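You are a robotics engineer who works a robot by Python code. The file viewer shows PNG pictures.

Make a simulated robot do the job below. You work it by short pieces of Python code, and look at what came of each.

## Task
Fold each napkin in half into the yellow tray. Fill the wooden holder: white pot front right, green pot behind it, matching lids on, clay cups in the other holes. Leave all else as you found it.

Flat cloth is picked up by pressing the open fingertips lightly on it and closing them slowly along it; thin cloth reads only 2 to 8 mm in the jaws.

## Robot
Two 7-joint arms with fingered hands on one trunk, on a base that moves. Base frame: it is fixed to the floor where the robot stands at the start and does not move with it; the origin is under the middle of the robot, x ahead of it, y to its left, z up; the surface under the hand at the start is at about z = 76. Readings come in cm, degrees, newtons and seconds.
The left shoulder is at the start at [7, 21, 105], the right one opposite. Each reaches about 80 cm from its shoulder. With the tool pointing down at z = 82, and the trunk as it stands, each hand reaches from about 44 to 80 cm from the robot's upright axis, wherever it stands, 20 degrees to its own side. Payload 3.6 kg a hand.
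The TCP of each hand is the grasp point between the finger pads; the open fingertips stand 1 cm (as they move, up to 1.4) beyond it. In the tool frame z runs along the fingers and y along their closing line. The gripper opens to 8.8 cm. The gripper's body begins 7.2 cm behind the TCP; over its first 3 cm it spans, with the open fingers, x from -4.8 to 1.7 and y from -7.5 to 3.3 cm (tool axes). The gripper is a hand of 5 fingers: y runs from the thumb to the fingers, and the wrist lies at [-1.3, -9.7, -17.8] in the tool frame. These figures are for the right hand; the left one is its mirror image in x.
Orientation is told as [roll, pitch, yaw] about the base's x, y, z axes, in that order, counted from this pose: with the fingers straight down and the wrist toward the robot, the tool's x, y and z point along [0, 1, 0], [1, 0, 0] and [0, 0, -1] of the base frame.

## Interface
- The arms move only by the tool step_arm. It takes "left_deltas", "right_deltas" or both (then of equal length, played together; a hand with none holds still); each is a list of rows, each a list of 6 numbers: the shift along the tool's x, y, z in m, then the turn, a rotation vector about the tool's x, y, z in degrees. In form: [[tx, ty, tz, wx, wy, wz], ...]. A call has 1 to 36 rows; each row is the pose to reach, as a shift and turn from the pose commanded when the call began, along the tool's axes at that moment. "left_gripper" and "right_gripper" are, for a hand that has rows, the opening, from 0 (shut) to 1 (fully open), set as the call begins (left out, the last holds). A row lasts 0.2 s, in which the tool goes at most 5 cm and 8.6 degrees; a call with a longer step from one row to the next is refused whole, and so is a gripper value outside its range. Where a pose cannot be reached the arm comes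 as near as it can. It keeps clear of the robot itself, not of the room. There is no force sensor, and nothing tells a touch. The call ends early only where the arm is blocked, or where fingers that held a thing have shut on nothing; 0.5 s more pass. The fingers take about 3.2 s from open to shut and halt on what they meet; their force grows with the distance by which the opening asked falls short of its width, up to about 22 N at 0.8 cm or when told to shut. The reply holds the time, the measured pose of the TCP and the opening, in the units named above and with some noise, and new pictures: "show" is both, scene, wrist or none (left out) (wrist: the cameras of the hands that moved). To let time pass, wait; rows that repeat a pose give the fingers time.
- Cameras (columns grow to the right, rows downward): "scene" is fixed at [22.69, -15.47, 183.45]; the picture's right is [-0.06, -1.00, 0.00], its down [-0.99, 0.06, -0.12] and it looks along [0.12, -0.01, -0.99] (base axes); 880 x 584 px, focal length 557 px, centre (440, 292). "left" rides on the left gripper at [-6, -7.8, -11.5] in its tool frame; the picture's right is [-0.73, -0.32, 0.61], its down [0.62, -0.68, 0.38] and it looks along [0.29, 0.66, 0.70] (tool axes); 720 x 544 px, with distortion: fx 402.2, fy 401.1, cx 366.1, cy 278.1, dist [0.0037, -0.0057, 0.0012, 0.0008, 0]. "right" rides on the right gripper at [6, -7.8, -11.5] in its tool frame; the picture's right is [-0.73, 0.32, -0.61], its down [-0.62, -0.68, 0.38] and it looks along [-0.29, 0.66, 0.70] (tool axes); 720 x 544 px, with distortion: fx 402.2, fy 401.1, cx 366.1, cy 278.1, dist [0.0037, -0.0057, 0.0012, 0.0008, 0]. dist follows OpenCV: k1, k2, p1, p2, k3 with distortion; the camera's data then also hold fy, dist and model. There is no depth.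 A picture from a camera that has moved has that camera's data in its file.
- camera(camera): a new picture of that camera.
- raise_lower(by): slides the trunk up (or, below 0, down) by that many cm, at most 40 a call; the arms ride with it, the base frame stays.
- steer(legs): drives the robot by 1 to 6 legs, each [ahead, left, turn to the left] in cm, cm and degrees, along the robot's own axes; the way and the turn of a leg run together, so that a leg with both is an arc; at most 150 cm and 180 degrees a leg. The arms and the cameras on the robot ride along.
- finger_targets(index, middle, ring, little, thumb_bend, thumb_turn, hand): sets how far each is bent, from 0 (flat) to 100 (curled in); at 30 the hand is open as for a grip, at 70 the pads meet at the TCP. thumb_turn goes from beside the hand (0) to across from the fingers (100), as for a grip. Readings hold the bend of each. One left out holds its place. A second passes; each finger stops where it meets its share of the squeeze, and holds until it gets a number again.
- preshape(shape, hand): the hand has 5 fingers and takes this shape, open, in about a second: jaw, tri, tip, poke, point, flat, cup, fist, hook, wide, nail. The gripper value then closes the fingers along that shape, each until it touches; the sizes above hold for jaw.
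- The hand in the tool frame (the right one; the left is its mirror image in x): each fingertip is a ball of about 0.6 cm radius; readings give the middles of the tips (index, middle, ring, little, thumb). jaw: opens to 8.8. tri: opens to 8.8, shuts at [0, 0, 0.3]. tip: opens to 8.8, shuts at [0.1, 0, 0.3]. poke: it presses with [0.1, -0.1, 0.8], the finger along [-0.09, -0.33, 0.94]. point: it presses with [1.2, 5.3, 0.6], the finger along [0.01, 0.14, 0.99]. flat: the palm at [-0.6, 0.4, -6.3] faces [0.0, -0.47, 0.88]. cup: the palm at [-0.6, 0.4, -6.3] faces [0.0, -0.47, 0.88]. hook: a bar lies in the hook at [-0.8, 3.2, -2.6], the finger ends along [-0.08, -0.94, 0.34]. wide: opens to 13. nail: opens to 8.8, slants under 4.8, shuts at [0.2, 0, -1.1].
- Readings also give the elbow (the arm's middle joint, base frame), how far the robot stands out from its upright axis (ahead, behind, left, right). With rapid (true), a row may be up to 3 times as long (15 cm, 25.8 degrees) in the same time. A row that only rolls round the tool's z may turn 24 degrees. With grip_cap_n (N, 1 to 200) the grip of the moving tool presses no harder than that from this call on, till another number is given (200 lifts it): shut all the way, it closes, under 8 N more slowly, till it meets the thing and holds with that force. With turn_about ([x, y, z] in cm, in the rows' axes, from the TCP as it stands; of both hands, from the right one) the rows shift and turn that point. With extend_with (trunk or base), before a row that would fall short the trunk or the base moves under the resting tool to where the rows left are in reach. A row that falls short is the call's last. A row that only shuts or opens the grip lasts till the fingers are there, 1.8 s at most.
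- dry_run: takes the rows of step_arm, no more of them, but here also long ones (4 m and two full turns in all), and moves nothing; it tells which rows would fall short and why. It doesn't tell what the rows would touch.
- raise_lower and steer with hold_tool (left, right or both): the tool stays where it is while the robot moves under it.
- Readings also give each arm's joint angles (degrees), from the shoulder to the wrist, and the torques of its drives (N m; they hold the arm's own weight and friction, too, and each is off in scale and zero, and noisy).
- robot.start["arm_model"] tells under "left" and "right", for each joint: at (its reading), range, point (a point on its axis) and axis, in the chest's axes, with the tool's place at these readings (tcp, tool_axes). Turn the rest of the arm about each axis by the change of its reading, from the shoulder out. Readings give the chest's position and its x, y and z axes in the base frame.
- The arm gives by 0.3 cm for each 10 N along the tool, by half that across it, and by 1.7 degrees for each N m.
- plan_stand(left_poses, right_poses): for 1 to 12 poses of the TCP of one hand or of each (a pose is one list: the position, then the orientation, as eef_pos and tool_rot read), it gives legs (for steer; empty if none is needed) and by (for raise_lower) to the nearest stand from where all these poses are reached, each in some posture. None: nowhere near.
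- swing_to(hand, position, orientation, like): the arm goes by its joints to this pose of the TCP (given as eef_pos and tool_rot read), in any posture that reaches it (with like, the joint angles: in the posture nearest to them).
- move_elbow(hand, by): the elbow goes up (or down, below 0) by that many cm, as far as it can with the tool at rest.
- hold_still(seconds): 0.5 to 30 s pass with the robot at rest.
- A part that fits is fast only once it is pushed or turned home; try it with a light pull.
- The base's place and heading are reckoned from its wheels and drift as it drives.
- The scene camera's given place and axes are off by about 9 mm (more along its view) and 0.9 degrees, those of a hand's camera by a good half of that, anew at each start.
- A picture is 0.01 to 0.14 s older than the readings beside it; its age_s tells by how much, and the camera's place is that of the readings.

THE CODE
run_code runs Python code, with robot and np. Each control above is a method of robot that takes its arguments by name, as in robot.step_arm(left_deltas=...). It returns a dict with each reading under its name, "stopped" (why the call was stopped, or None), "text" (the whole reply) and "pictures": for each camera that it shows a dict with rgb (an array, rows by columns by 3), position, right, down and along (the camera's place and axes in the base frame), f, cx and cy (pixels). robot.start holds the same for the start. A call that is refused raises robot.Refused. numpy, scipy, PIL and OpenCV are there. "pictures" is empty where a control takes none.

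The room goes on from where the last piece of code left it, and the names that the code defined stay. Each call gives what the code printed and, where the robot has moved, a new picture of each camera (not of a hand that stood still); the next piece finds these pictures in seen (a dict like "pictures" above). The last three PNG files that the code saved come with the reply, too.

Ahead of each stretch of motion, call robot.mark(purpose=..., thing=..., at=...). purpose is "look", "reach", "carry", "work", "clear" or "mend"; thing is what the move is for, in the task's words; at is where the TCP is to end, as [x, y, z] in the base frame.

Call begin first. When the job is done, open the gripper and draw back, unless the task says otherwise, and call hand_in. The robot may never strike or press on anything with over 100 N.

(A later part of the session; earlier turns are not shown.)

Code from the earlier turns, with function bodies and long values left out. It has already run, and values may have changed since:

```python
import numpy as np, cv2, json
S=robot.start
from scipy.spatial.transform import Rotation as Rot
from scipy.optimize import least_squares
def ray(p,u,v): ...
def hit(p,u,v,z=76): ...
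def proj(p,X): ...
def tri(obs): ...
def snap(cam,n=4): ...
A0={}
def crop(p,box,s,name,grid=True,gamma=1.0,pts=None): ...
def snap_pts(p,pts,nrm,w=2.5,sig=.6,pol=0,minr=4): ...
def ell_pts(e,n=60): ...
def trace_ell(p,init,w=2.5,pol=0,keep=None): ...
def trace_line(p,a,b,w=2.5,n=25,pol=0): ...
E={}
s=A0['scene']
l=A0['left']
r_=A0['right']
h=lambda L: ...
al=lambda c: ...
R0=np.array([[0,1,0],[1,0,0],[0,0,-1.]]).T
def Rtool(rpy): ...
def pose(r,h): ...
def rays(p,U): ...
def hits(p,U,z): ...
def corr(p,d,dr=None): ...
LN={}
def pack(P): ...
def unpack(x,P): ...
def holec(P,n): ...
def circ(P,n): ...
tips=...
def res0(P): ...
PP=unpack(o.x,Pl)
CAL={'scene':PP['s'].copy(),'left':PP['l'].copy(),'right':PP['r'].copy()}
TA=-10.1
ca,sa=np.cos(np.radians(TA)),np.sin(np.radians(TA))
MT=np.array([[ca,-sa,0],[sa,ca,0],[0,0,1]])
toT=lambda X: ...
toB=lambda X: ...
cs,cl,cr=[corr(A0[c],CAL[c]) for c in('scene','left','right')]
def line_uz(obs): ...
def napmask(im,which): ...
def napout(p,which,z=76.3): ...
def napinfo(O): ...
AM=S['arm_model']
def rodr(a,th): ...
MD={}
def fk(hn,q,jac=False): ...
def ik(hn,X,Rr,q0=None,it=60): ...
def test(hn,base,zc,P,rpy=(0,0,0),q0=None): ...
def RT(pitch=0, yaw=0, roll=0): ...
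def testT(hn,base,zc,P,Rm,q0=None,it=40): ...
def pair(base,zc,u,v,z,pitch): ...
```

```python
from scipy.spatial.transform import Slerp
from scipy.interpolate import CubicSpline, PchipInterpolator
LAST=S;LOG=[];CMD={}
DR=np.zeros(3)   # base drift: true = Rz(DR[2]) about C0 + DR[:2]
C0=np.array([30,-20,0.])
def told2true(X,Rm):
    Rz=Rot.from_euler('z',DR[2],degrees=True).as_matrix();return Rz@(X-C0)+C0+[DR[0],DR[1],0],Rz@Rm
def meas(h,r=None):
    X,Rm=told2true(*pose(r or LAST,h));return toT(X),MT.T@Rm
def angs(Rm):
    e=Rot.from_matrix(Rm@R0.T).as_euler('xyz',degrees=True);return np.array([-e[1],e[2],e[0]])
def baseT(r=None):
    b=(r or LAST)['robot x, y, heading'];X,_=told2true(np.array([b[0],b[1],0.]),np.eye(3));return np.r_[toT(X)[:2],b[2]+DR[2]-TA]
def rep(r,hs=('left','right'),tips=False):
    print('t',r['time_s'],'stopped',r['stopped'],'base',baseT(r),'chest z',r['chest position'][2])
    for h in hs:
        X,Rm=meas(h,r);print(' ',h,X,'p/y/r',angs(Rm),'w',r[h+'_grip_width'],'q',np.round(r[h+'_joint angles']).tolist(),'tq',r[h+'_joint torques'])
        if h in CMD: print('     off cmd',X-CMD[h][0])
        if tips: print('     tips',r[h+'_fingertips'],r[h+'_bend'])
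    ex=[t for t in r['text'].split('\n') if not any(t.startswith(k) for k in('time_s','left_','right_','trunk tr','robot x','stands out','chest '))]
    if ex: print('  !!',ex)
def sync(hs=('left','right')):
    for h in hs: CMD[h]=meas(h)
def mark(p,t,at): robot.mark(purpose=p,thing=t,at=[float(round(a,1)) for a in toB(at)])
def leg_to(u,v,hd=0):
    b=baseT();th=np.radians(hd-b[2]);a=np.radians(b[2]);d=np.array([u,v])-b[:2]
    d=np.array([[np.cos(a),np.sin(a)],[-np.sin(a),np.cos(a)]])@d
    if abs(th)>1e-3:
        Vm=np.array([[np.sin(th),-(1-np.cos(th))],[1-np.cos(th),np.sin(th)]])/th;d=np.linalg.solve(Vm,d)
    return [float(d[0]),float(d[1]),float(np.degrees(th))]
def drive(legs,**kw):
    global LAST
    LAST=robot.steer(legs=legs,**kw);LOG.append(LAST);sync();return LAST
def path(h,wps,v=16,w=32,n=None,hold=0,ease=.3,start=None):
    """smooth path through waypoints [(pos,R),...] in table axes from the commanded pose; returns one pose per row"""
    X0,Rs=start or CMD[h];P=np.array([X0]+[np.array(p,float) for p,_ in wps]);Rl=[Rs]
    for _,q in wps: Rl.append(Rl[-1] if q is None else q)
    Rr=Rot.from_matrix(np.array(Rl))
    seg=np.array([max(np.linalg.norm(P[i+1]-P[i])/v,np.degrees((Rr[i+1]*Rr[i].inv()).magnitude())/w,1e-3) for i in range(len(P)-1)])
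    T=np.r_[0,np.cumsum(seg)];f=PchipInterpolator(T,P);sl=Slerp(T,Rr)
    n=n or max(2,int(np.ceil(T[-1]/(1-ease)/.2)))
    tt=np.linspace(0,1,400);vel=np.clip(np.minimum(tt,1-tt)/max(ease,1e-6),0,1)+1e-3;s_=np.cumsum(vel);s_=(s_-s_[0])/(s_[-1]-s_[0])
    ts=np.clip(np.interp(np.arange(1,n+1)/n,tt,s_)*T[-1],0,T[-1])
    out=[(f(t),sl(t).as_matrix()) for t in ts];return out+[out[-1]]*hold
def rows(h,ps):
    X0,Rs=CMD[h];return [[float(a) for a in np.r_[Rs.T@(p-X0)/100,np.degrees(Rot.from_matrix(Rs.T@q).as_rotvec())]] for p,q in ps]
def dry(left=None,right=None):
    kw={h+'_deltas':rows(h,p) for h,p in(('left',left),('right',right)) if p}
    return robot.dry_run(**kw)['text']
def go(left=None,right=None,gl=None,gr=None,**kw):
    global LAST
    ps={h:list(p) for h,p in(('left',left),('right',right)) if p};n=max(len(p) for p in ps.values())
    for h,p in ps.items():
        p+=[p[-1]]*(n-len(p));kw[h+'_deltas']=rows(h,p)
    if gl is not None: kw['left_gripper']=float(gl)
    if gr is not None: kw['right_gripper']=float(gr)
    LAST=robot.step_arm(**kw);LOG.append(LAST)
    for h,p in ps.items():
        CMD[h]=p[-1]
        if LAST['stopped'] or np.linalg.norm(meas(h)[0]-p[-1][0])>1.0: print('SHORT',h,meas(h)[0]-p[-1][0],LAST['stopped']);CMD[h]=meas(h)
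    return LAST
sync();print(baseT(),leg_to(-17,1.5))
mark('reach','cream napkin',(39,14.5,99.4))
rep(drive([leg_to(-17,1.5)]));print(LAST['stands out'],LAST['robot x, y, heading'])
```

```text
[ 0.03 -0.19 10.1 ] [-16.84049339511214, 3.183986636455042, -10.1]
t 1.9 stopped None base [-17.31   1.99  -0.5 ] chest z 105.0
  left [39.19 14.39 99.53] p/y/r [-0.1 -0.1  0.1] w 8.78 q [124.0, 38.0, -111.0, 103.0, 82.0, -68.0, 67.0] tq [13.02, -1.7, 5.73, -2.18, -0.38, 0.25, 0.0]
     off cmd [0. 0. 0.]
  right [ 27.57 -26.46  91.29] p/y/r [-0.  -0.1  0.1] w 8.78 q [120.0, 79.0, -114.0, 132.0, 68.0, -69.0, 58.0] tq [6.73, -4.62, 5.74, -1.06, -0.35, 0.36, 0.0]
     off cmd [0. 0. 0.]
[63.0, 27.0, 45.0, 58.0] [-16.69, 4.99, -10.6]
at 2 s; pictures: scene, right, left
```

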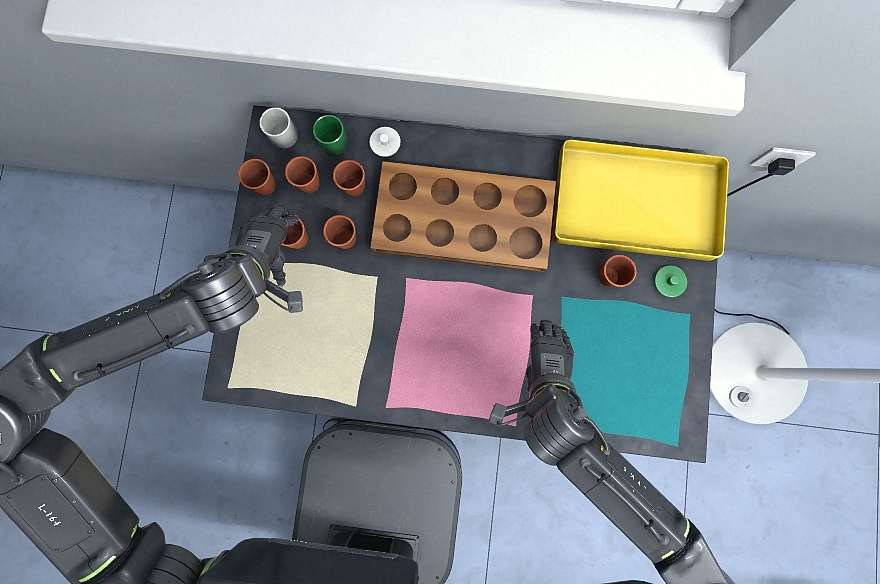

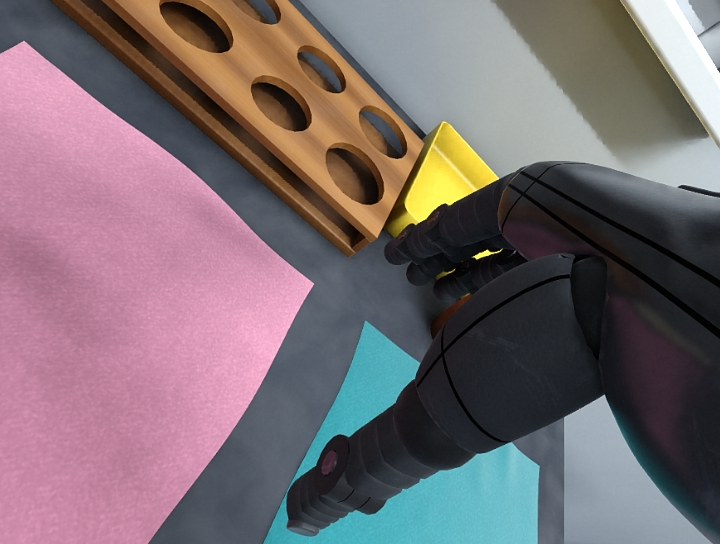

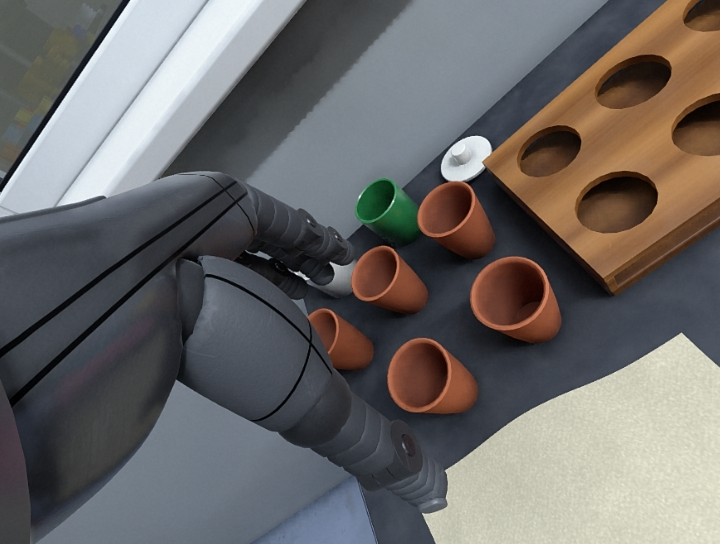

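```python
A1={c:snap(c,5)[0] for c in('scene','left','right')}
s1=A1['scene']
for n,c in dict(hB2=(487,196,13.7),hB3=(530,200.5,15.7),hF2=(482.5,237.4,13.8),hF3=(525.7,242.4,16)).items():
    E['s',n]=trace_ell(s1,c,2,pol=1)
E['s','c0']=trace_ell(s1,(254,174,15.6),1.5,pol=-1)
E['s','c5']=trace_ell(s1,(620,270.4,16),1.5,pol=-1)
for n in('hB3','hF3','c0','c5'): print(n,E['s',n][1])
VW={'s':dict(p=s1,cam='scene',st=None),'l':dict(p=l,cam='left',st=None),'r':dict(p=r_,cam='right',st=None),
    'l1':dict(p=A1['left'],cam='left',st='d1'),'r1':dict(p=A1['right'],cam='right',st='d1')}
Pl={k:list(v) for k,v in PP.items()};Pl['big']=[3.1];Pl['d1']=[0,0,0.]
def circ(P,n):
    if n[0]=='h': return holec(P,n),P['hold'][4],(P['big'][0] if n[2]=='3' else P['hold'][5])
    k='cupzr' if n[0]=='c' else 'lidzr' if 'lid' in n else 'potzr'
    return P[n],P[k][0],P[k][1]
PT={}
for n,(u,v) in dict(pinkFL=(406.3,278),pinkFR=(532.7,295.5),tealFL=(562,296.5),tealFR=(690,314),creamFR=(377.5,276.5)).items():
    Pl[n]=list(hit(cs,u,v,76.3)[:2])
Pl['napz']=[76.3]
def camof(P,k):
    w=VW[k];return corr(w['p'],P[w['cam'][0]],None if w['st'] is None else P[w['st']])
def corner(p,l1,l2,w=2.5):
    Ls=[]
    for a,b in(l1,l2):
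        Q=trace_line(p,a,b,w,n=10);c=Q.mean(0);n=np.linalg.svd(Q-c)[2][1];Ls.append((n,n@c))
    return np.linalg.solve([Ls[0][0],Ls[1][0]],[Ls[0][1],Ls[1][1]])
def cornerat(p,c,d1,d2,L=12):
    c=np.array(c,float);d1=np.array(d1,float)/np.linalg.norm(d1);d2=np.array(d2,float)/np.linalg.norm(d2)
    return corner(p,(c+3*d1,c+L*d1),(c+3*d2,c+L*d2),2)
PT['s','pinkFL']=cornerat(s1,(406.3,278),(1,.06),(-.06,1));PT['s','pinkFR']=cornerat(s1,(532.7,295.5),(-1,-.15),(-.1,1))
PT['s','tealFL']=cornerat(s1,(562,296.5),(1,.06),(-.06,1));PT['s','tealFR']=cornerat(s1,(690,314),(-1,-.15),(-.1,1));PT['s','creamFR']=cornerat(s1,(377.5,276.5),(-1,-.15),(-.1,1))
PT['r1','pinkFL']=cornerat(A1['right'],(24,41),(1,.85),(-1,.35),18);PT['r1','pinkFR']=cornerat(A1['right'],(314,284),(-1,-.85),(-.55,1),18)
PT['r1','tealFL']=cornerat(A1['right'],(365,320),(1,.75),(-.3,1),18)
PT['l1','creamFR']=cornerat(A1['left'],(682,333),(-1,.65),(.7,1),18)
print(PT)
def autotrace(k,names,P,w=5,keep=None):
    C=camof(P,k)
    for n in names:
        cc,z,rad=circ(P,n);t=np.linspace(0,2*np.pi,24,endpoint=False)
        uv=proj(C,np.c_[cc[0]+rad*np.cos(t),cc[1]+rad*np.sin(t),np.full(24,z)])
        E[k,n]=trace_ell(VW[k]['p'],uv,w,pol=1 if n[0]=='h' else -1,keep=keep)
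def overlay(k,P,name,box=None,s=2,p=None):
    C=p or camof(P,k);pts=[]
    for n in['hF%d'%i for i in range(4)]+['hB%d'%i for i in range(4)]+['c%d'%i for i in range(6)]+['white','green','wlid','glid']:
        cc,z,rad=circ(P,n);t=np.linspace(0,2*np.pi,40,endpoint=False);X=np.c_[cc[0]+rad*np.cos(t),cc[1]+rad*np.sin(t),np.full(40,z)]
        if ((X-C['position'])@C['along']).min()>3:
            uv=proj(C,X)
            if abs(uv).max()<900: pts+=list(uv)
    crop(C,box or(0,0,C['rgb'].shape[1],C['rgb'].shape[0]),s,name,pts=pts,gamma=.8)
P_=unpack(pack(Pl),Pl)
overlay('l1',P_,'a.png');overlay('r1',P_,'b.png')
```

```text
hB3 ((529.6392211914062, 200.63088989257812), (31.975208282470703, 32.99848556518555), 109.6900405883789)
hF3 ((525.2811279296875, 242.4088592529297), (32.566444396972656, 33.43330383300781), 106.81764221191406)
c0 ((253.86306762695312, 173.41737365722656), (30.002798080444336, 31.82651138305664), 60.07707214355469)
c5 ((619.8289184570312, 270.47930908203125), (31.783472061157227, 33.310203552246094), 122.93289184570312)
{('s', 'pinkFL'): array([405.61, 277.67]), ('s', 'pinkFR'): array([532.24, 294.99]), ('s', 'tealFL'): array([561.34, 295.81]), ('s', 'tealFR'): array([689.93, 313.55]), ('s', 'creamFR'): array([377.31, 276.04]), ('r1', 'pinkFL'): array([23.61, 40.18]), ('r1', 'pinkFR'): array([313.87, 283.24]), ('r1', 'tealFL'): array([364.9 , 319.67]), ('l1', 'creamFR'): array([681.12, 332.19])}
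at 2 s; pictures: a.png, b.png
```

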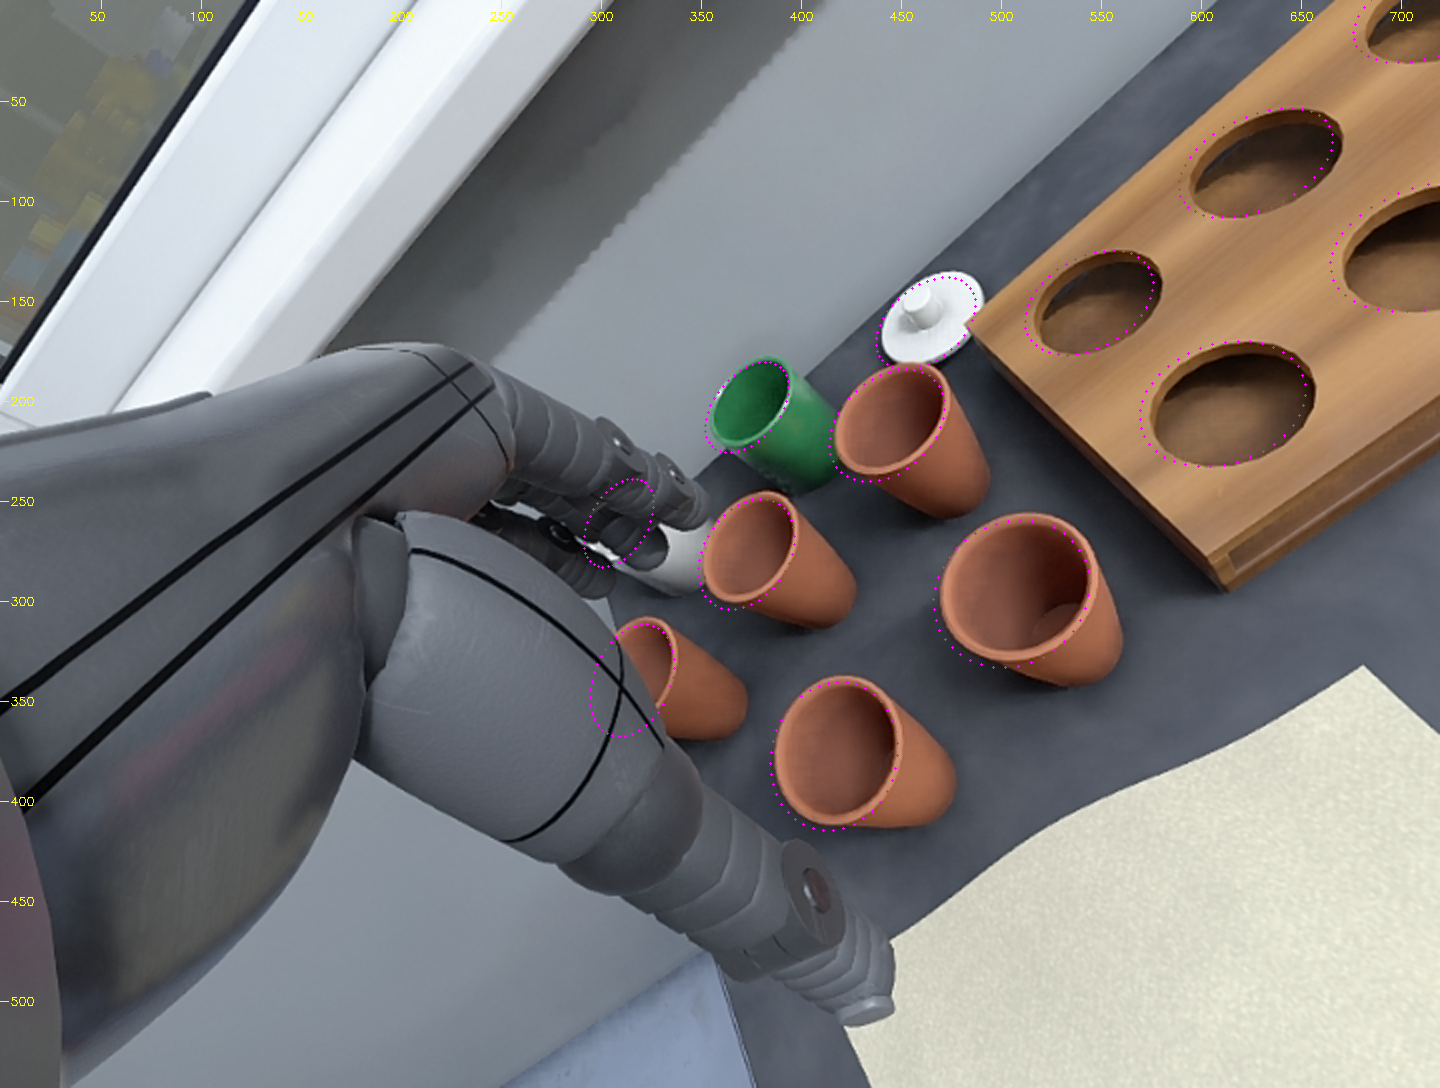

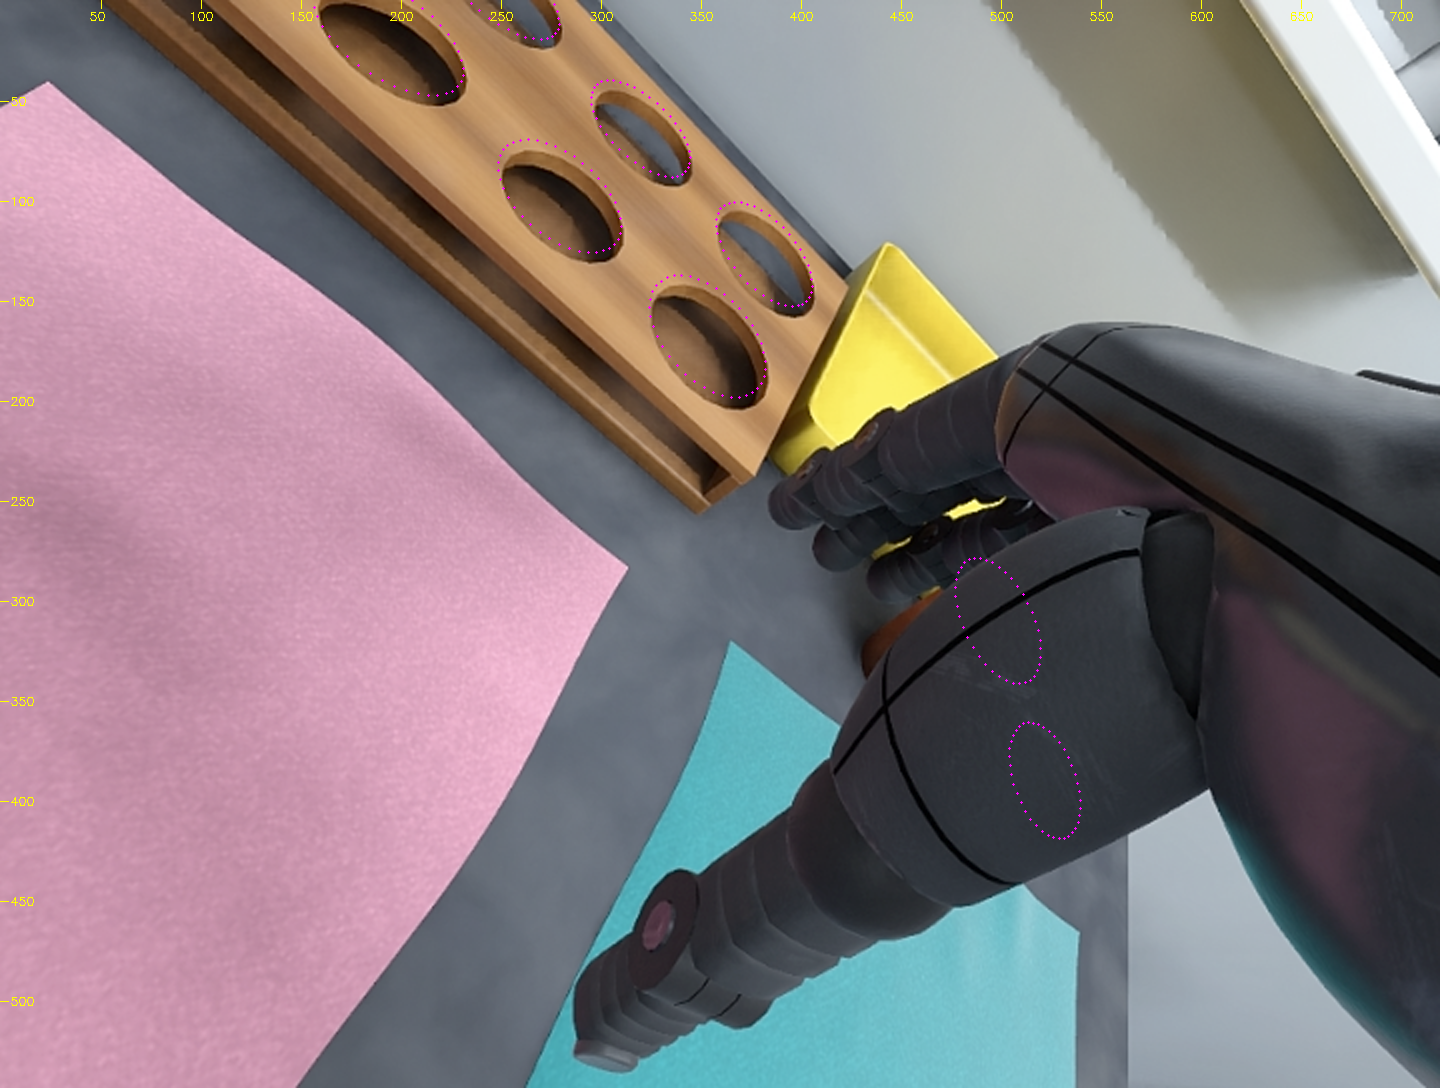

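```python
l1,r1=A1['left'],A1['right']
for n,c in dict(hB0=[(1035,320),(1065,270),(1130,250),(1162,285),(1130,335),(1070,355)],hB1=[(1190,185),(1225,130),(1300,108),(1343,140),(1305,195),(1235,218)],hF0=[(1149,420),(1180,365),(1255,341),(1316,395),(1285,445),(1215,466)]).items():
    E['l1',n]=trace_ell(l1,h(c),3,pol=1)
for n,c in dict(green=[(711,425),(730,380),(772,356),(794,385),(775,430),(732,451)],c1=[(702,565),(722,515),(765,491),(799,530),(778,582),(738,601)],c2=[(835,435),(858,385),(912,363),(950,400),(925,457),(875,478)],c3=[(775,760),(795,700),(845,676),(902,740),(880,803),(832,826)],c4=[(940,595),(965,538),(1030,513),(1097,575),(1070,635),(1005,660)]).items():
    E['l1',n]=trace_ell(l1,h(c),2.5,pol=-1)
for n,c in dict(hF2=[(502,170),(530,150),(590,180),(624,235),(595,263),(535,232)],hF3=[(651,310),(680,283),(740,315),(768,375),(738,409),(680,375)],hB2=[(594,103),(612,90),(665,120),(692,168),(675,186),(620,153)],hB3=[(718,228),(738,210),(790,240),(815,292),(795,317),(745,285)],hF1=[(318,20),(350,3),(425,30),(466,82),(440,105),(360,75)]).items():
    E['r1',n]=trace_ell(r1,h(c),3,pol=1)
PT['r1','tealFR']=cornerat(r1,(539.5,465.5),(-1,-.8),(0,1),18)
LN['r1','right']=trace_line(r1,(564,425),(564,535),3)
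LN['l1','back']=np.vstack([trace_line(l1,(410,178),(438,153),3,n=8),trace_line(l1,(470,124),(600,7),3)])
LN['l1','left']=trace_line(l1,(360,487),(376,538),3,n=12)
LN['l1','hback']=trace_line(l1,(490,158),(660,5),3)
def resid(P):
    C={k:camof(P,k) for k in VW};R=[];tags=[]
    for (c,n),(Q,e) in E.items():
        cc,z,rad=circ(P,n);X,t=hits(C[c],Q,z)
        b=P['bias'][(0 if c[0]=='s' else 2)+(0 if n[0]=='h' else 1)]
        R.append(((np.linalg.norm(X[:,:2]-cc,axis=1)-rad)/t*C[c]['f']-b)/(1.5 if n[0]=='h' else 2.5));tags.append((c,n))
    for (c,n),Q in LN.items():
        if n[0]=='h':
            a=np.radians(P['hold'][2]);X,t=hits(C[c],Q,P['hold'][4]);X=X[:,:2]-P['hold'][:2]
        else:
            a=np.radians(P['tab'][1]);X,t=hits(C[c],Q,P['tab'][0]);X=X[:,:2]
        uu=X@[np.cos(a),np.sin(a)];vv=X@[-np.sin(a),np.cos(a)]
        d={'left':vv-P['tab'][3],'back':uu-P['tab'][2],'front':uu-P['tab'][4],'right':vv-P['tab'][5],'hback':uu-P['hedge'][0],'hleft':vv-P['hedge'][1]}[n.rstrip('2')]
        R.append(d/t*C[c]['f']/2.5);tags.append((c,n))
    for (c,n),q in PT.items():
        R.append((proj(C[c],[*P[n],P['napz'][0]])[0]-q)/(.35 if c[0]=='s' else .7));tags.append((c,n))
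    for c,hn in(('l','left'),('r','right')):
        t,Rm=pose(S,hn);F=np.array(S[hn+'_fingertips'])@Rm.T+t;uv=proj(C[c],F)
        R.append(np.concatenate([(uv[i]-q)/(2.5 if i<4 else 5) for i,q in enumerate(tips[c]) if q]));tags.append((c,'tips'))
        R.append(np.r_[P[c][:3]/.45,P[c][3:]/.45]);tags.append((c,'prior'))
    R.append(np.r_[P['s'][:3]/[.6,.6,1.0],P['s'][3:]/.7,(P['tab'][0]-76)/.5,(P['napz'][0]-P['tab'][0]-.15)/.1,P['bias']/.3]);tags.append('prior')
    for k in P:
        if k[0]=='d' and k[1:].isdigit(): R.append(P[k]/[2,2,2.])
    return R,tags
def solve(show=True):
    global PP,Pl
    o=least_squares(lambda x:np.concatenate(resid(unpack(x,Pl))[0]),pack(Pl),loss='soft_l1')
    PP=unpack(o.x,Pl);sd=unpack(np.sqrt(np.diag(np.linalg.pinv(o.jac.T@o.jac))),Pl);Pl={k:list(v) for k,v in PP.items()}
    for c in CAL: CAL[c]=PP[c[0]].copy()
    if show:
        for k in PP: print(k,PP[k],sd[k])
        R,tags=resid(PP);print([(t,round(float(np.sqrt(np.mean(r**2))),2)) for r,t in zip(R,tags) if np.sqrt(np.mean(r**2))>.45])
Pl['bias']=[0,0,0,0.]
solve()
```

```text
s [ 0.4   0.04 -0.37  0.56 -0.4  -0.19] [0.39 0.41 0.32 0.22 0.19 0.18]
l [ 0.06  0.42  0.23  0.02 -0.17 -0.18] [0.08 0.08 0.19 0.17 0.15 0.13]
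r [-0.39  0.4   1.09  0.05 -0.1  -0.17] [0.07 0.08 0.21 0.12 0.09 0.12]
hold [ 50.9  -21.14  -9.9    8.22  80.05   2.74] [0.18 0.09 0.17 0.04 0.24 0.02]
cupzr [83.02  2.94] [0.24 0.03]
potzr [82.22  2.9 ] [0.26 0.03]
lidzr [76.98  3.08] [0.33 0.04]
tab [ 75.79  -9.93  72.71  33.47  12.71 -62.58] [0.26 0.19 0.27 0.23 0.15 0.42]
hedge [ 8.64 16.86] [0.05 0.1 ]
white [70.46 14.14] [0.25 0.14]
green [68.4   3.94] [0.25 0.1 ]
c0 [60.04 17.91] [0.19 0.14]
c1 [60.    9.12] [0.2 0.1]
c2 [58.81  0.14] [0.2  0.07]
c3 [48.77 11.61] [0.15 0.11]
c4 [48.25  2.22] [0.15 0.08]
c5 [ 37.94 -48.98] [0.21 0.25]
wlid [67.6  -6.37] [0.27 0.1 ]
glid [ 36.3  -60.59] [0.23 0.33]
big [3.19] [0.03]
d1 [0.29 0.23 0.29] [0.09 0.06 0.07]
pinkFL [39.85 -9.29] [0.14 0.09]
pinkFR [ 35.08 -33.85] [0.16 0.18]
tealFL [ 34.59 -39.46] [0.17 0.2 ]
tealFR [ 29.86 -64.04] [0.22 0.34]
creamFR [40.39 -3.77] [0.13 0.08]
napz [75.96] [0.26]
bias [-0.12  0.16 -0.17 -0.03] [0.11 0.15 0.22 0.27]
[(('r1', 'hF1'), 3.84), (('l1', 'left'), 0.51), (('l', 'tips'), 0.69), (('l', 'prior'), 0.49), (('r', 'tips'), 0.65), (('r', 'prior'), 1.13), ('prior', 0.47)]
at 2 s; pictures: none, as the robot has not moved
```

```python
del E['r1','hF1'];solve(False);print(PP['tab'],PP['d1'],PP['r'],PP['l'])
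DR[:]=PP['d1'];sync()
cs=corr(s1,CAL['scene'])
for w,pp in(('cream',corr(s,CAL['scene'])),('pink',corr(s,CAL['scene'])),('teal',cs)):
    print(w);napinfo(napout(pp,w,76.0))
pl=path('left',[((28.4,25.4,81),RT())],v=18);pr=path('right',[((28.2,-8,87),RT()),((28.2,6.0,81),RT())],v=20)
pl=path('left',[((28.4,25.4,81),RT())],n=len(pr))
print(dry(pl,pr))
```

```text
[ 75.8   -9.92  72.7   33.46  12.7  -62.62] [0.29 0.22 0.31] [-0.39  0.4   1.09  0.04 -0.08 -0.19] [ 0.06  0.41  0.23  0.01 -0.18 -0.18]
cream
 corners FL,FR,NR,NL [[40.4, 28.3], [40.2, 3.6], [15.3, 4.1], [15.6, 28.6]]
  v 4.5 u 15.3..40.4 mid 27.81
  v 8.3 u 15.8..40.3 mid 28.01
  v 12.1 u 16.0..41.0 mid 28.48
  v 15.9 u 15.9..41.3 mid 28.61
  v 19.7 u 16.2..41.1 mid 28.62
  v 23.5 u 16.3..40.8 mid 28.53
  v 27.3 u 15.8..40.7 mid 28.25
  sides at mid 3.1 28.4
pink
 corners FL,FR,NR,NL [[40.8, -2.5], [40.4, -26.9], [15.6, -26.6], [15.9, -1.8]]
  v -26.1 u 15.3..40.5 mid 27.93
  v -22.3 u 15.8..40.6 mid 28.20
  v -18.5 u 16.0..41.1 mid 28.59
  v -14.7 u 15.9..41.5 mid 28.71
  v -10.8 u 16.2..41.3 mid 28.74
  v -7.0 u 16.3..41.0 mid 28.64
  v -3.2 u 15.8..40.9 mid 28.36
  sides at mid -27.6 -2.1
teal
 corners FL,FR,NR,NL [[40.8, -33.1], [40.3, -57.7], [15.5, -56.9], [19.0, -40.0]]
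  v -56.6 u 15.5..40.4 mid 27.94
  v -52.9 u 16.0..40.5 mid 28.25
  v -49.3 u 16.2..41.0 mid 28.62
  v -45.6 u 16.1..41.4 mid 28.77
  v -41.9 u 17.2..41.3 mid 29.22
  v -38.2 u 22.0..40.9 mid 31.41
  v -34.5 u 33.9..40.8 mid 37.36
  sides at mid -58.1 -36.4
every row is in reach
left fingertips at the last pose, as now bent (base frame): [[37.1, 18.5, 80.8], [37.4, 19.8, 80.7], [37.7, 21.2, 81.0], [37.7, 22.5, 82.6], [27.4, 20.7, 80.9]]
right fingertips at the last pose, as now bent (base frame): [[33.5, 0.4, 80.8], [33.4, -1.0, 80.7], [33.1, -2.4, 81.0], [32.7, -3.6, 82.6], [23.7, 1.7, 80.9]]
at 2 s; pictures: scene
```

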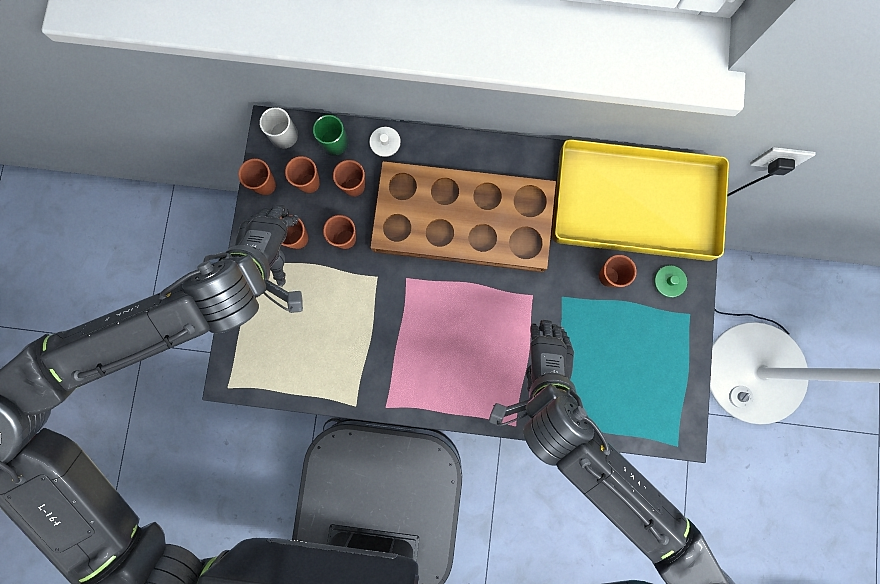

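```python
mark('reach','cream napkin',(28.2,6,80))
pr=path('right',[((28.1,-8,86),RT()),((28.05,6.0,80),RT())],v=20)
pl=path('left',[((28.45,25.4,80),RT())],n=len(pr))
rep(go(pl,pr,.5,.5),tips=True)
```

```text
t 5.7 stopped None base [-17.15   1.98  -0.19] chest z 105.01
  left [28.43 25.49 79.99] p/y/r [-0.2   0.21  0.  ] w 4.33 q [106.0, 67.0, -124.0, 132.0, 43.0, -60.0, 80.0] tq [9.53, -2.07, 5.7, 0.61, -0.34, 0.09, 0.06]
     off cmd [-0.02  0.09 -0.01]
     tips [[-0.44, 2.81, 0.31], [0.9, 2.82, 0.27], [2.35, 2.87, -0.04], [3.55, 2.96, -1.04], [0.04, -2.78, 0.29]] [50.0, 50.0, 50.0, 50.0, 50.0, 100.0]
  right [28.04  6.02 79.96] p/y/r [-0.1   0.21  0.  ] w 4.35 q [107.0, 7.0, -120.0, 114.0, 58.0, -71.0, 117.0] tq [12.82, 1.23, 5.34, -1.02, -0.36, -0.26, 0.0]
     off cmd [-0.01  0.02 -0.04]
     tips [[0.44, 2.81, 0.42], [-0.97, 2.78, 0.26], [-2.34, 2.96, -0.07], [-3.64, 3.0, -1.04], [0.0, -2.74, 0.14]] [50.0, 50.0, 50.0, 50.0, 50.0, 100.0]
  !! ["left joints allow a turn about the tool's z of: [40.0, -110.0]", "right joints allow a turn about the tool's z of: [70.0, -70.0]"]
at 6 s; pictures: scene, right, left
```

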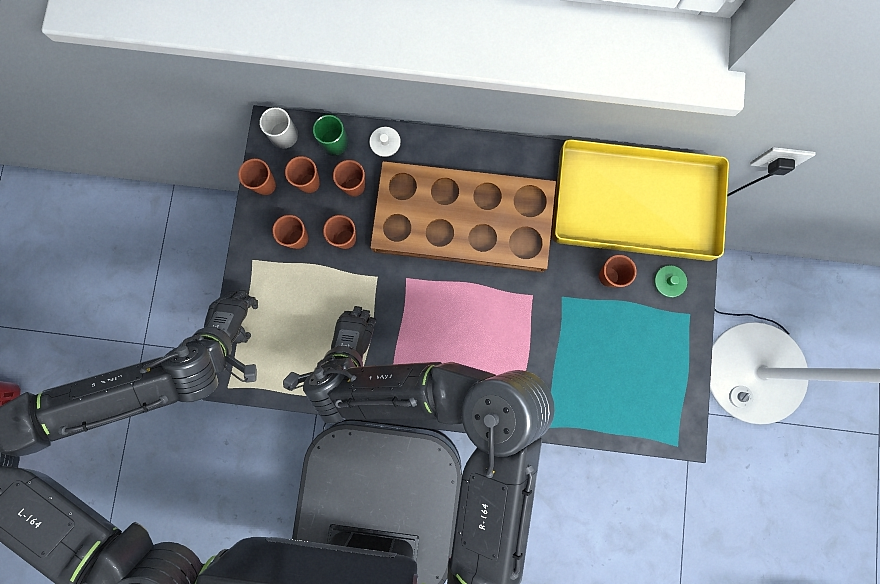

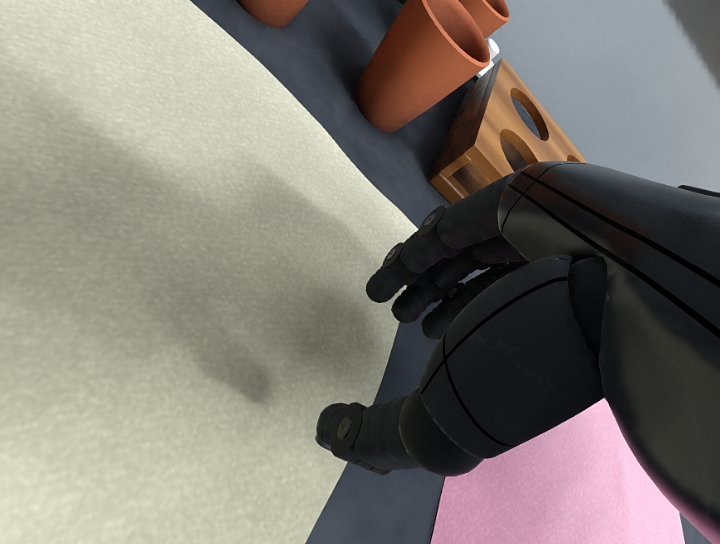

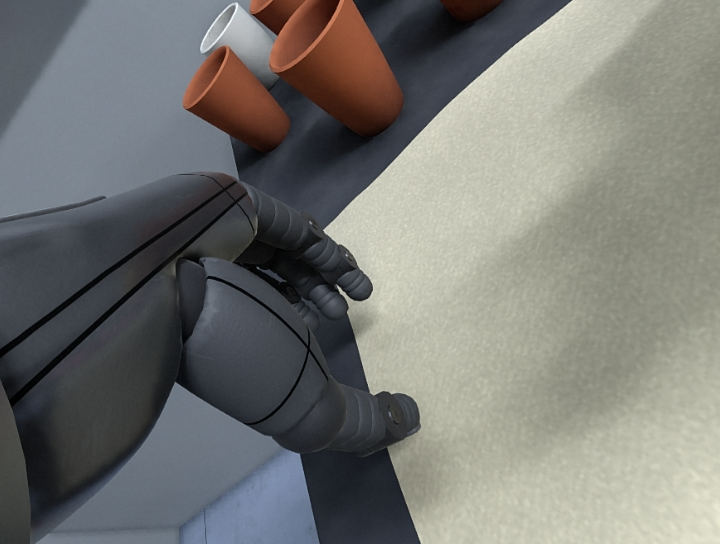

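```python
A2={c:snap(c,4)[0] for c in('left','right')}
VW['l2']=dict(p=A2['left'],cam='left',st='d1');VW['r2']=dict(p=A2['right'],cam='right',st='d1')
from scipy.ndimage import gaussian_filter1d
from scipy.spatial import cKDTree
def outline_px(p,which):
    m=napmask(p['rgb'],which);c=max(cv2.findContours(m,cv2.RETR_EXTERNAL,cv2.CHAIN_APPROX_NONE)[0],key=len)[:,0].astype(float)
    c=gaussian_filter1d(c,1.5,axis=0,mode='wrap');t=np.roll(c,-2,0)-np.roll(c,2,0);n=np.c_[t[:,1],-t[:,0]];n/=np.linalg.norm(n,axis=1)[:,None]
    return gaussian_filter1d(snap_pts(p,c,n,2),1.5,axis=0,mode='wrap')
OL={w:outline_px(s,w) for w in('cream','pink')}
CV={}
def trace_poly(p,pts,w=6,n=8): return np.vstack([trace_line(p,a,b,w,n=n) for a,b in zip(pts[:-1],pts[1:])])
CV['l2','cream']=np.vstack([trace_poly(A2['left'],[(330,223),(375,181),(425,127),(490,68),(570,4)],n=6),trace_poly(A2['left'],[(353,335),(368,385)]),trace_poly(A2['left'],[(391,460),(419,538)])])
CV['r2','cream']=np.vstack([trace_poly(A2['right'],[(196,6),(270,75),(320,124),(350,163),(408,219)],n=6),trace_poly(A2['right'],[(397,330),(378,393)]),trace_poly(A2['right'],[(343,470),(309,538)])])
CV['r2','pink']=trace_poly(A2['right'],[(443,485),(433,538)])
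CV['l1','cream']=trace_poly(l1,[(450,467),(490,437),(530,406),(600,378),(675,337)],n=5)
CV['r1','pink']=np.vstack([trace_poly(r1,[(32,47),(110,110),(190,170),(250,228),(305,277)],n=5),trace_poly(r1,[(309,292),(280,345),(245,412),(200,475),(155,535)],n=5)])
LN['l2','left']=np.vstack([trace_line(A2['left'],(301,460),(319,538),3,n=12),trace_line(A2['left'],(231,140),(237,172),3,n=6)])
autotrace('l2',['c0'],PP,5);autotrace('l2',['c3'],PP,5,keep=lambda u,v:v>5)
_res=resid
def resid(P):
    R,tags=_res(P);Cs=camof(P,'s');z=P['napz'][0];W={w:hits(Cs,OL[w],z)[0][:,:2] for w in OL}
    for (c,w),Q in CV.items():
        C=camof(P,c);X,t=hits(C,Q,z);X=X[:,:2];O=W[w];i=cKDTree(O).query(X)[1];tg=O[(i+2)%len(O)]-O[i-2];tg/=np.linalg.norm(tg,axis=1)[:,None]
        d=X-O[i];R.append((d[:,0]*tg[:,1]-d[:,1]*tg[:,0]-P['nb'][0])/.12);tags.append((c,w))
    R.append(P['nb']/.05);tags.append('nb')
    for (c,hn),(rr,tp) in TIPS2.items():
        t,Rm=pose(rr,hn);C=corr(VW[c]['p'],P[hn[0]]);uv=proj(C,np.array(rr[hn+'_fingertips'])@Rm.T+t)
        R.append(np.concatenate([(uv[i]-q)/2.5 for i,q in enumerate(tp) if q]));tags.append((c,'tips'))
    return R,tags
TIPS2={}
Pl['nb']=[0.]
for k,hn,nm in(('l2','left','a.png'),('r2','right','b.png')):
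    t,Rm=pose(LAST,hn);C=corr(VW[k]['p'],CAL[hn]);F=np.array(LAST[hn+'_fingertips'])@Rm.T+t;uv=proj(C,F);print(uv);pts=[]
    for f,q in zip(F,uv):
        rad=402*.6/((f-C['position'])@C['along']);pts+=[q]+[q+rad*np.array([np.cos(a),np.sin(a)]) for a in np.linspace(0,6.28,24)]
    pts+=[q for kk,v in CV.items() if kk[0]==k for q in v]+[q for kk,v in E.items() if kk[0]==k for q in v[0]]
    crop(C,(160,0,520,544),3,nm,gamma=.6,pts=pts)
solve()
```

```text
[[357.28 289.4 ]
 [333.72 308.35]
 [304.75 325.4 ]
 [267.85 333.3 ]
 [398.96 418.63]]
[[379.2  290.47]
 [406.9  311.38]
 [437.17 325.83]
 [477.31 337.12]
 [339.25 426.64]]
s [ 0.44  0.08 -0.18  0.57 -0.42 -0.23] [0.29 0.34 0.13 0.18 0.14 0.09]
l [ 0.08  0.35  0.07 -0.13 -0.17 -0.12] [0.06 0.07 0.13 0.09 0.09 0.06]
r [-0.4   0.39  1.03  0.06 -0.1  -0.2 ] [0.06 0.07 0.13 0.08 0.07 0.07]
hold [ 50.82 -21.12  -9.89   8.2   80.17   2.73] [0.11 0.06 0.1  0.01 0.1  0.02]
cupzr [83.17  2.95] [0.09 0.02]
potzr [82.37  2.91] [0.15 0.03]
lidzr [77.11  3.08] [0.22 0.04]
tab [ 75.89  -9.84  72.56  33.3   12.73 -62.52] [0.11 0.11 0.13 0.12 0.13 0.16]
hedge [ 8.6 16.8] [0.03 0.06]
white [70.27 14.08] [0.15 0.08]
green [68.23  3.9 ] [0.15 0.07]
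c0 [59.87 17.85] [0.12 0.06]
c1 [59.86  9.07] [0.11 0.06]
c2 [58.68  0.1 ] [0.11 0.06]
c3 [48.69 11.57] [0.12 0.06]
c4 [48.15  2.17] [0.11 0.06]
c5 [ 37.9  -48.86] [0.15 0.11]
wlid [67.44 -6.38] [0.17 0.09]
glid [ 36.28 -60.45] [0.16 0.16]
big [3.18] [0.02]
d1 [0.36 0.22 0.28] [0.03 0.04 0.06]
pinkFL [39.79 -9.32] [0.12 0.08]
pinkFR [ 35.05 -33.79] [0.12 0.08]
tealFL [ 34.56 -39.38] [0.13 0.09]
tealFR [ 29.86 -63.89] [0.15 0.11]
creamFR [40.31 -3.8 ] [0.11 0.07]
napz [76.09] [0.09]
bias [-0.11  0.1  -0.14 -0.12] [0.1  0.15 0.22 0.29]
nb [-0.02] [0.02]
[(('l2', 'c3'), 0.7), (('l1', 'left'), 0.76), (('s', 'creamFR'), 0.51), (('l', 'tips'), 0.88), (('r', 'tips'), 0.73), (('r', 'prior'), 1.08), ('prior', 0.47)]
at 6 s; pictures: a.png, b.png
```

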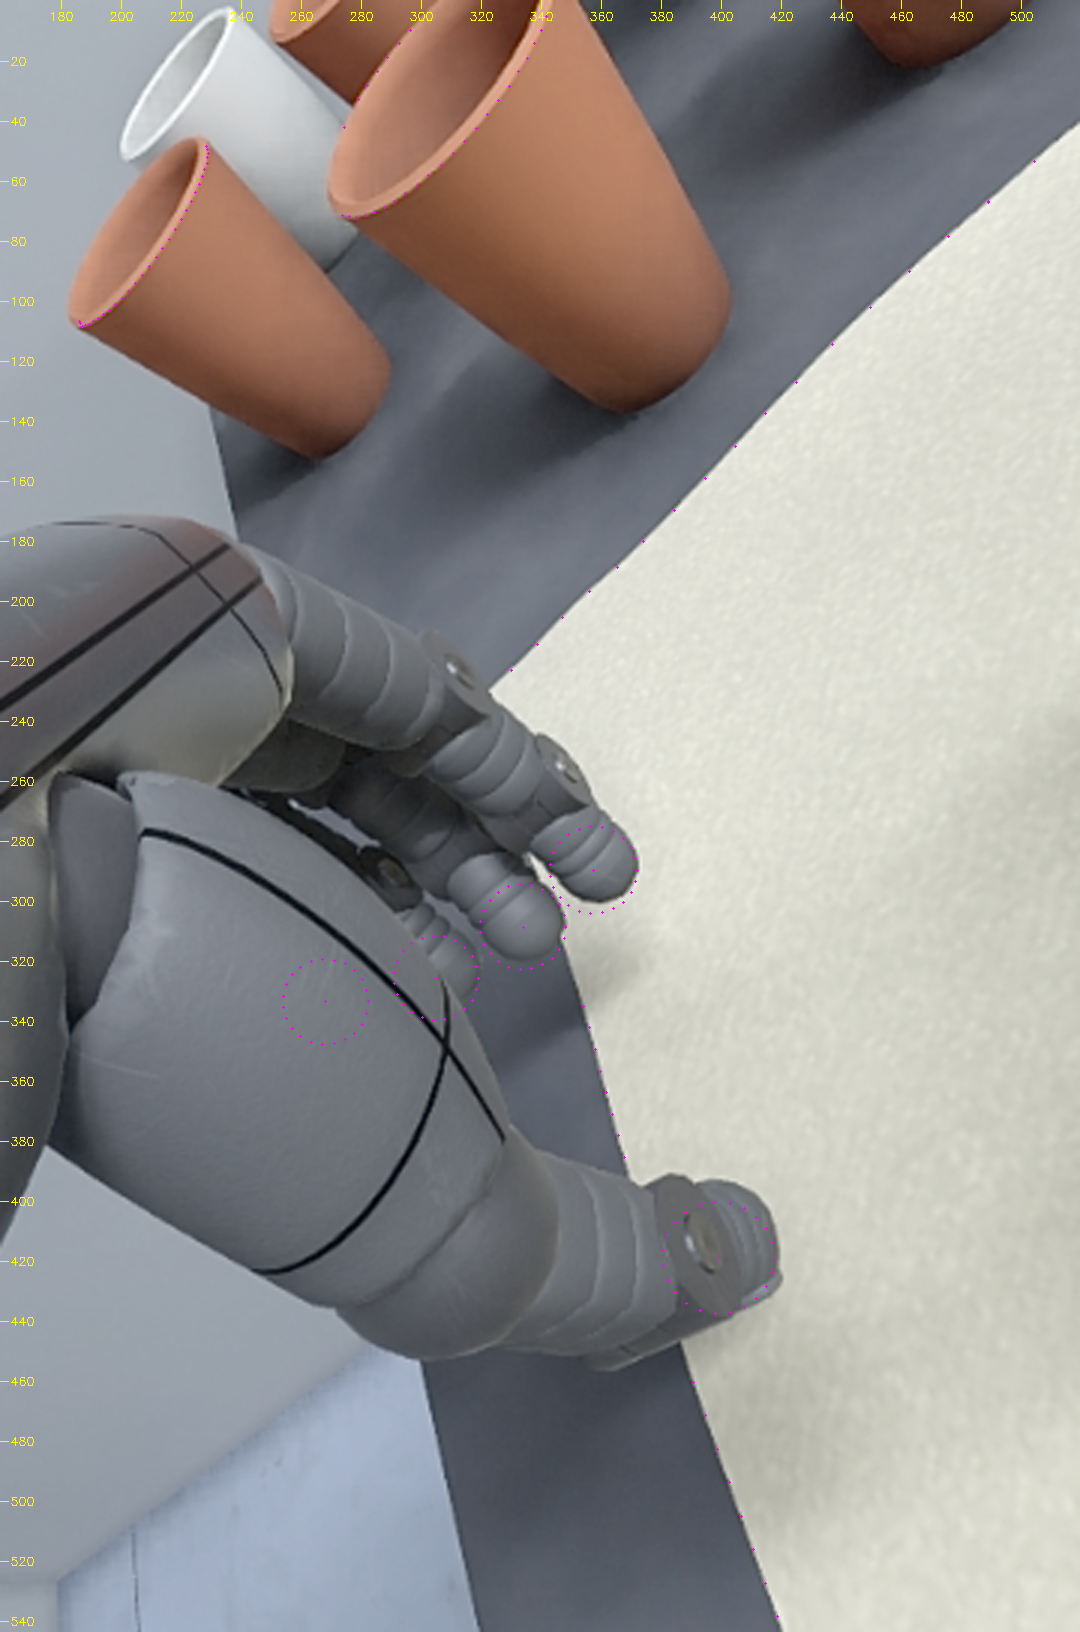

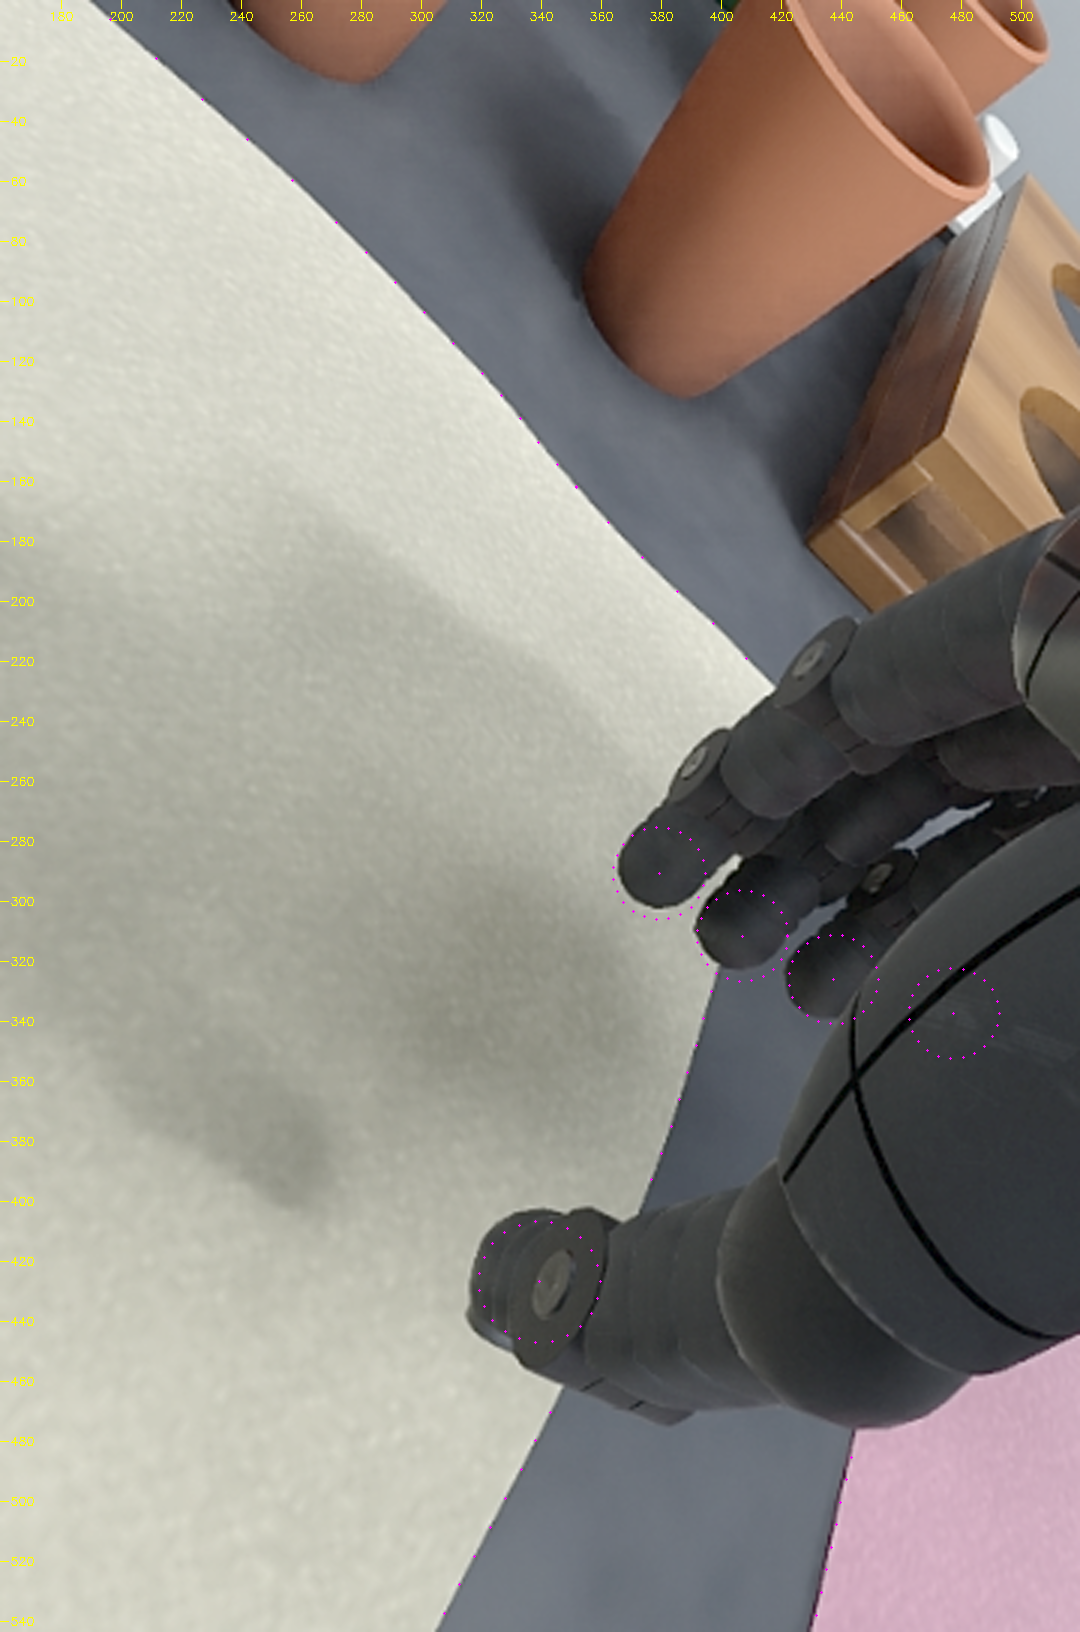

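```python
DR[:]=PP['d1'];sync()
napinfo(napout(corr(s,CAL['scene']),'cream',76.1))
def force(h,r,r0):
    q=np.array(r[h+'_joint angles']);x,Rm,J,ps=fk(h,q,True);Jm=J.copy();Jm[:3]/=100
    dt=np.array(r[h+'_joint torques'])-np.array(r0[h+'_joint torques'])
    return -np.linalg.lstsq(Jm[:3].T,dt,rcond=None)[0]
r0=LAST
mark('reach','cream napkin',(28.05,6,76.8))
pl=path('left',[((28.45,25.4,76.8),RT())],v=5);pr=path('right',[((28.0,6.0,76.8),RT())],n=len(pl))
rep(go(pl,pr),tips=True)
for h_ in('left','right'): print(force(h_,LAST,r0))
```

```text
corners FL,FR,NR,NL [[40.3, 28.2], [40.2, 3.6], [15.3, 4.1], [15.7, 28.5]]
  v 4.5 u 15.3..40.3 mid 27.79
  v 8.3 u 15.8..40.2 mid 27.99
  v 12.0 u 16.0..40.9 mid 28.46
  v 15.8 u 15.9..41.3 mid 28.58
  v 19.6 u 16.2..41.0 mid 28.60
  v 23.4 u 16.3..40.7 mid 28.50
  v 27.2 u 15.8..40.6 mid 28.22
  sides at mid 3.0 28.3
t 7.4 stopped None base [-17.07   2.02  -0.22] chest z 104.97
  left [28.48 25.36 76.99] p/y/r [ 0.3  -0.32  0.  ] w 4.39 q [98.0, 67.0, -121.0, 130.0, 37.0, -59.0, 82.0] tq [7.2, -0.11, 3.95, 1.08, -0.05, 0.03, -0.01]
     off cmd [ 0.03 -0.04  0.19]
     tips [[-0.44, 2.81, 0.31], [0.9, 2.82, 0.27], [2.35, 2.87, -0.04], [3.55, 2.96, -1.04], [0.03, -2.79, 0.23]] [50.0, 50.0, 50.0, 50.0, 50.0, 100.0]
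  right [28.03  6.01 77.02] p/y/r [ 0.1  -0.32 -0.1 ] w 4.39 q [104.0, 5.0, -122.0, 112.0, 54.0, -70.0, 120.0] tq [11.09, 0.26, 3.45, -0.08, 0.02, -0.26, 0.0]
     off cmd [0.03 0.01 0.22]
     tips [[0.47, 2.85, 0.31], [-0.97, 2.78, 0.26], [-2.34, 2.96, -0.07], [-3.64, 3.0, -1.04], [0.0, -2.74, 0.14]] [50.0, 50.0, 50.0, 50.0, 50.0, 100.0]
  !! ["left joints allow a turn about the tool's z of: [40.0, -110.0]", "right joints allow a turn about the tool's z of: [70.0, -170.0]"]
[ 5.39 -3.52  0.89]
[1.3  0.64 4.55]
at 7 s; pictures: scene, right, left
```

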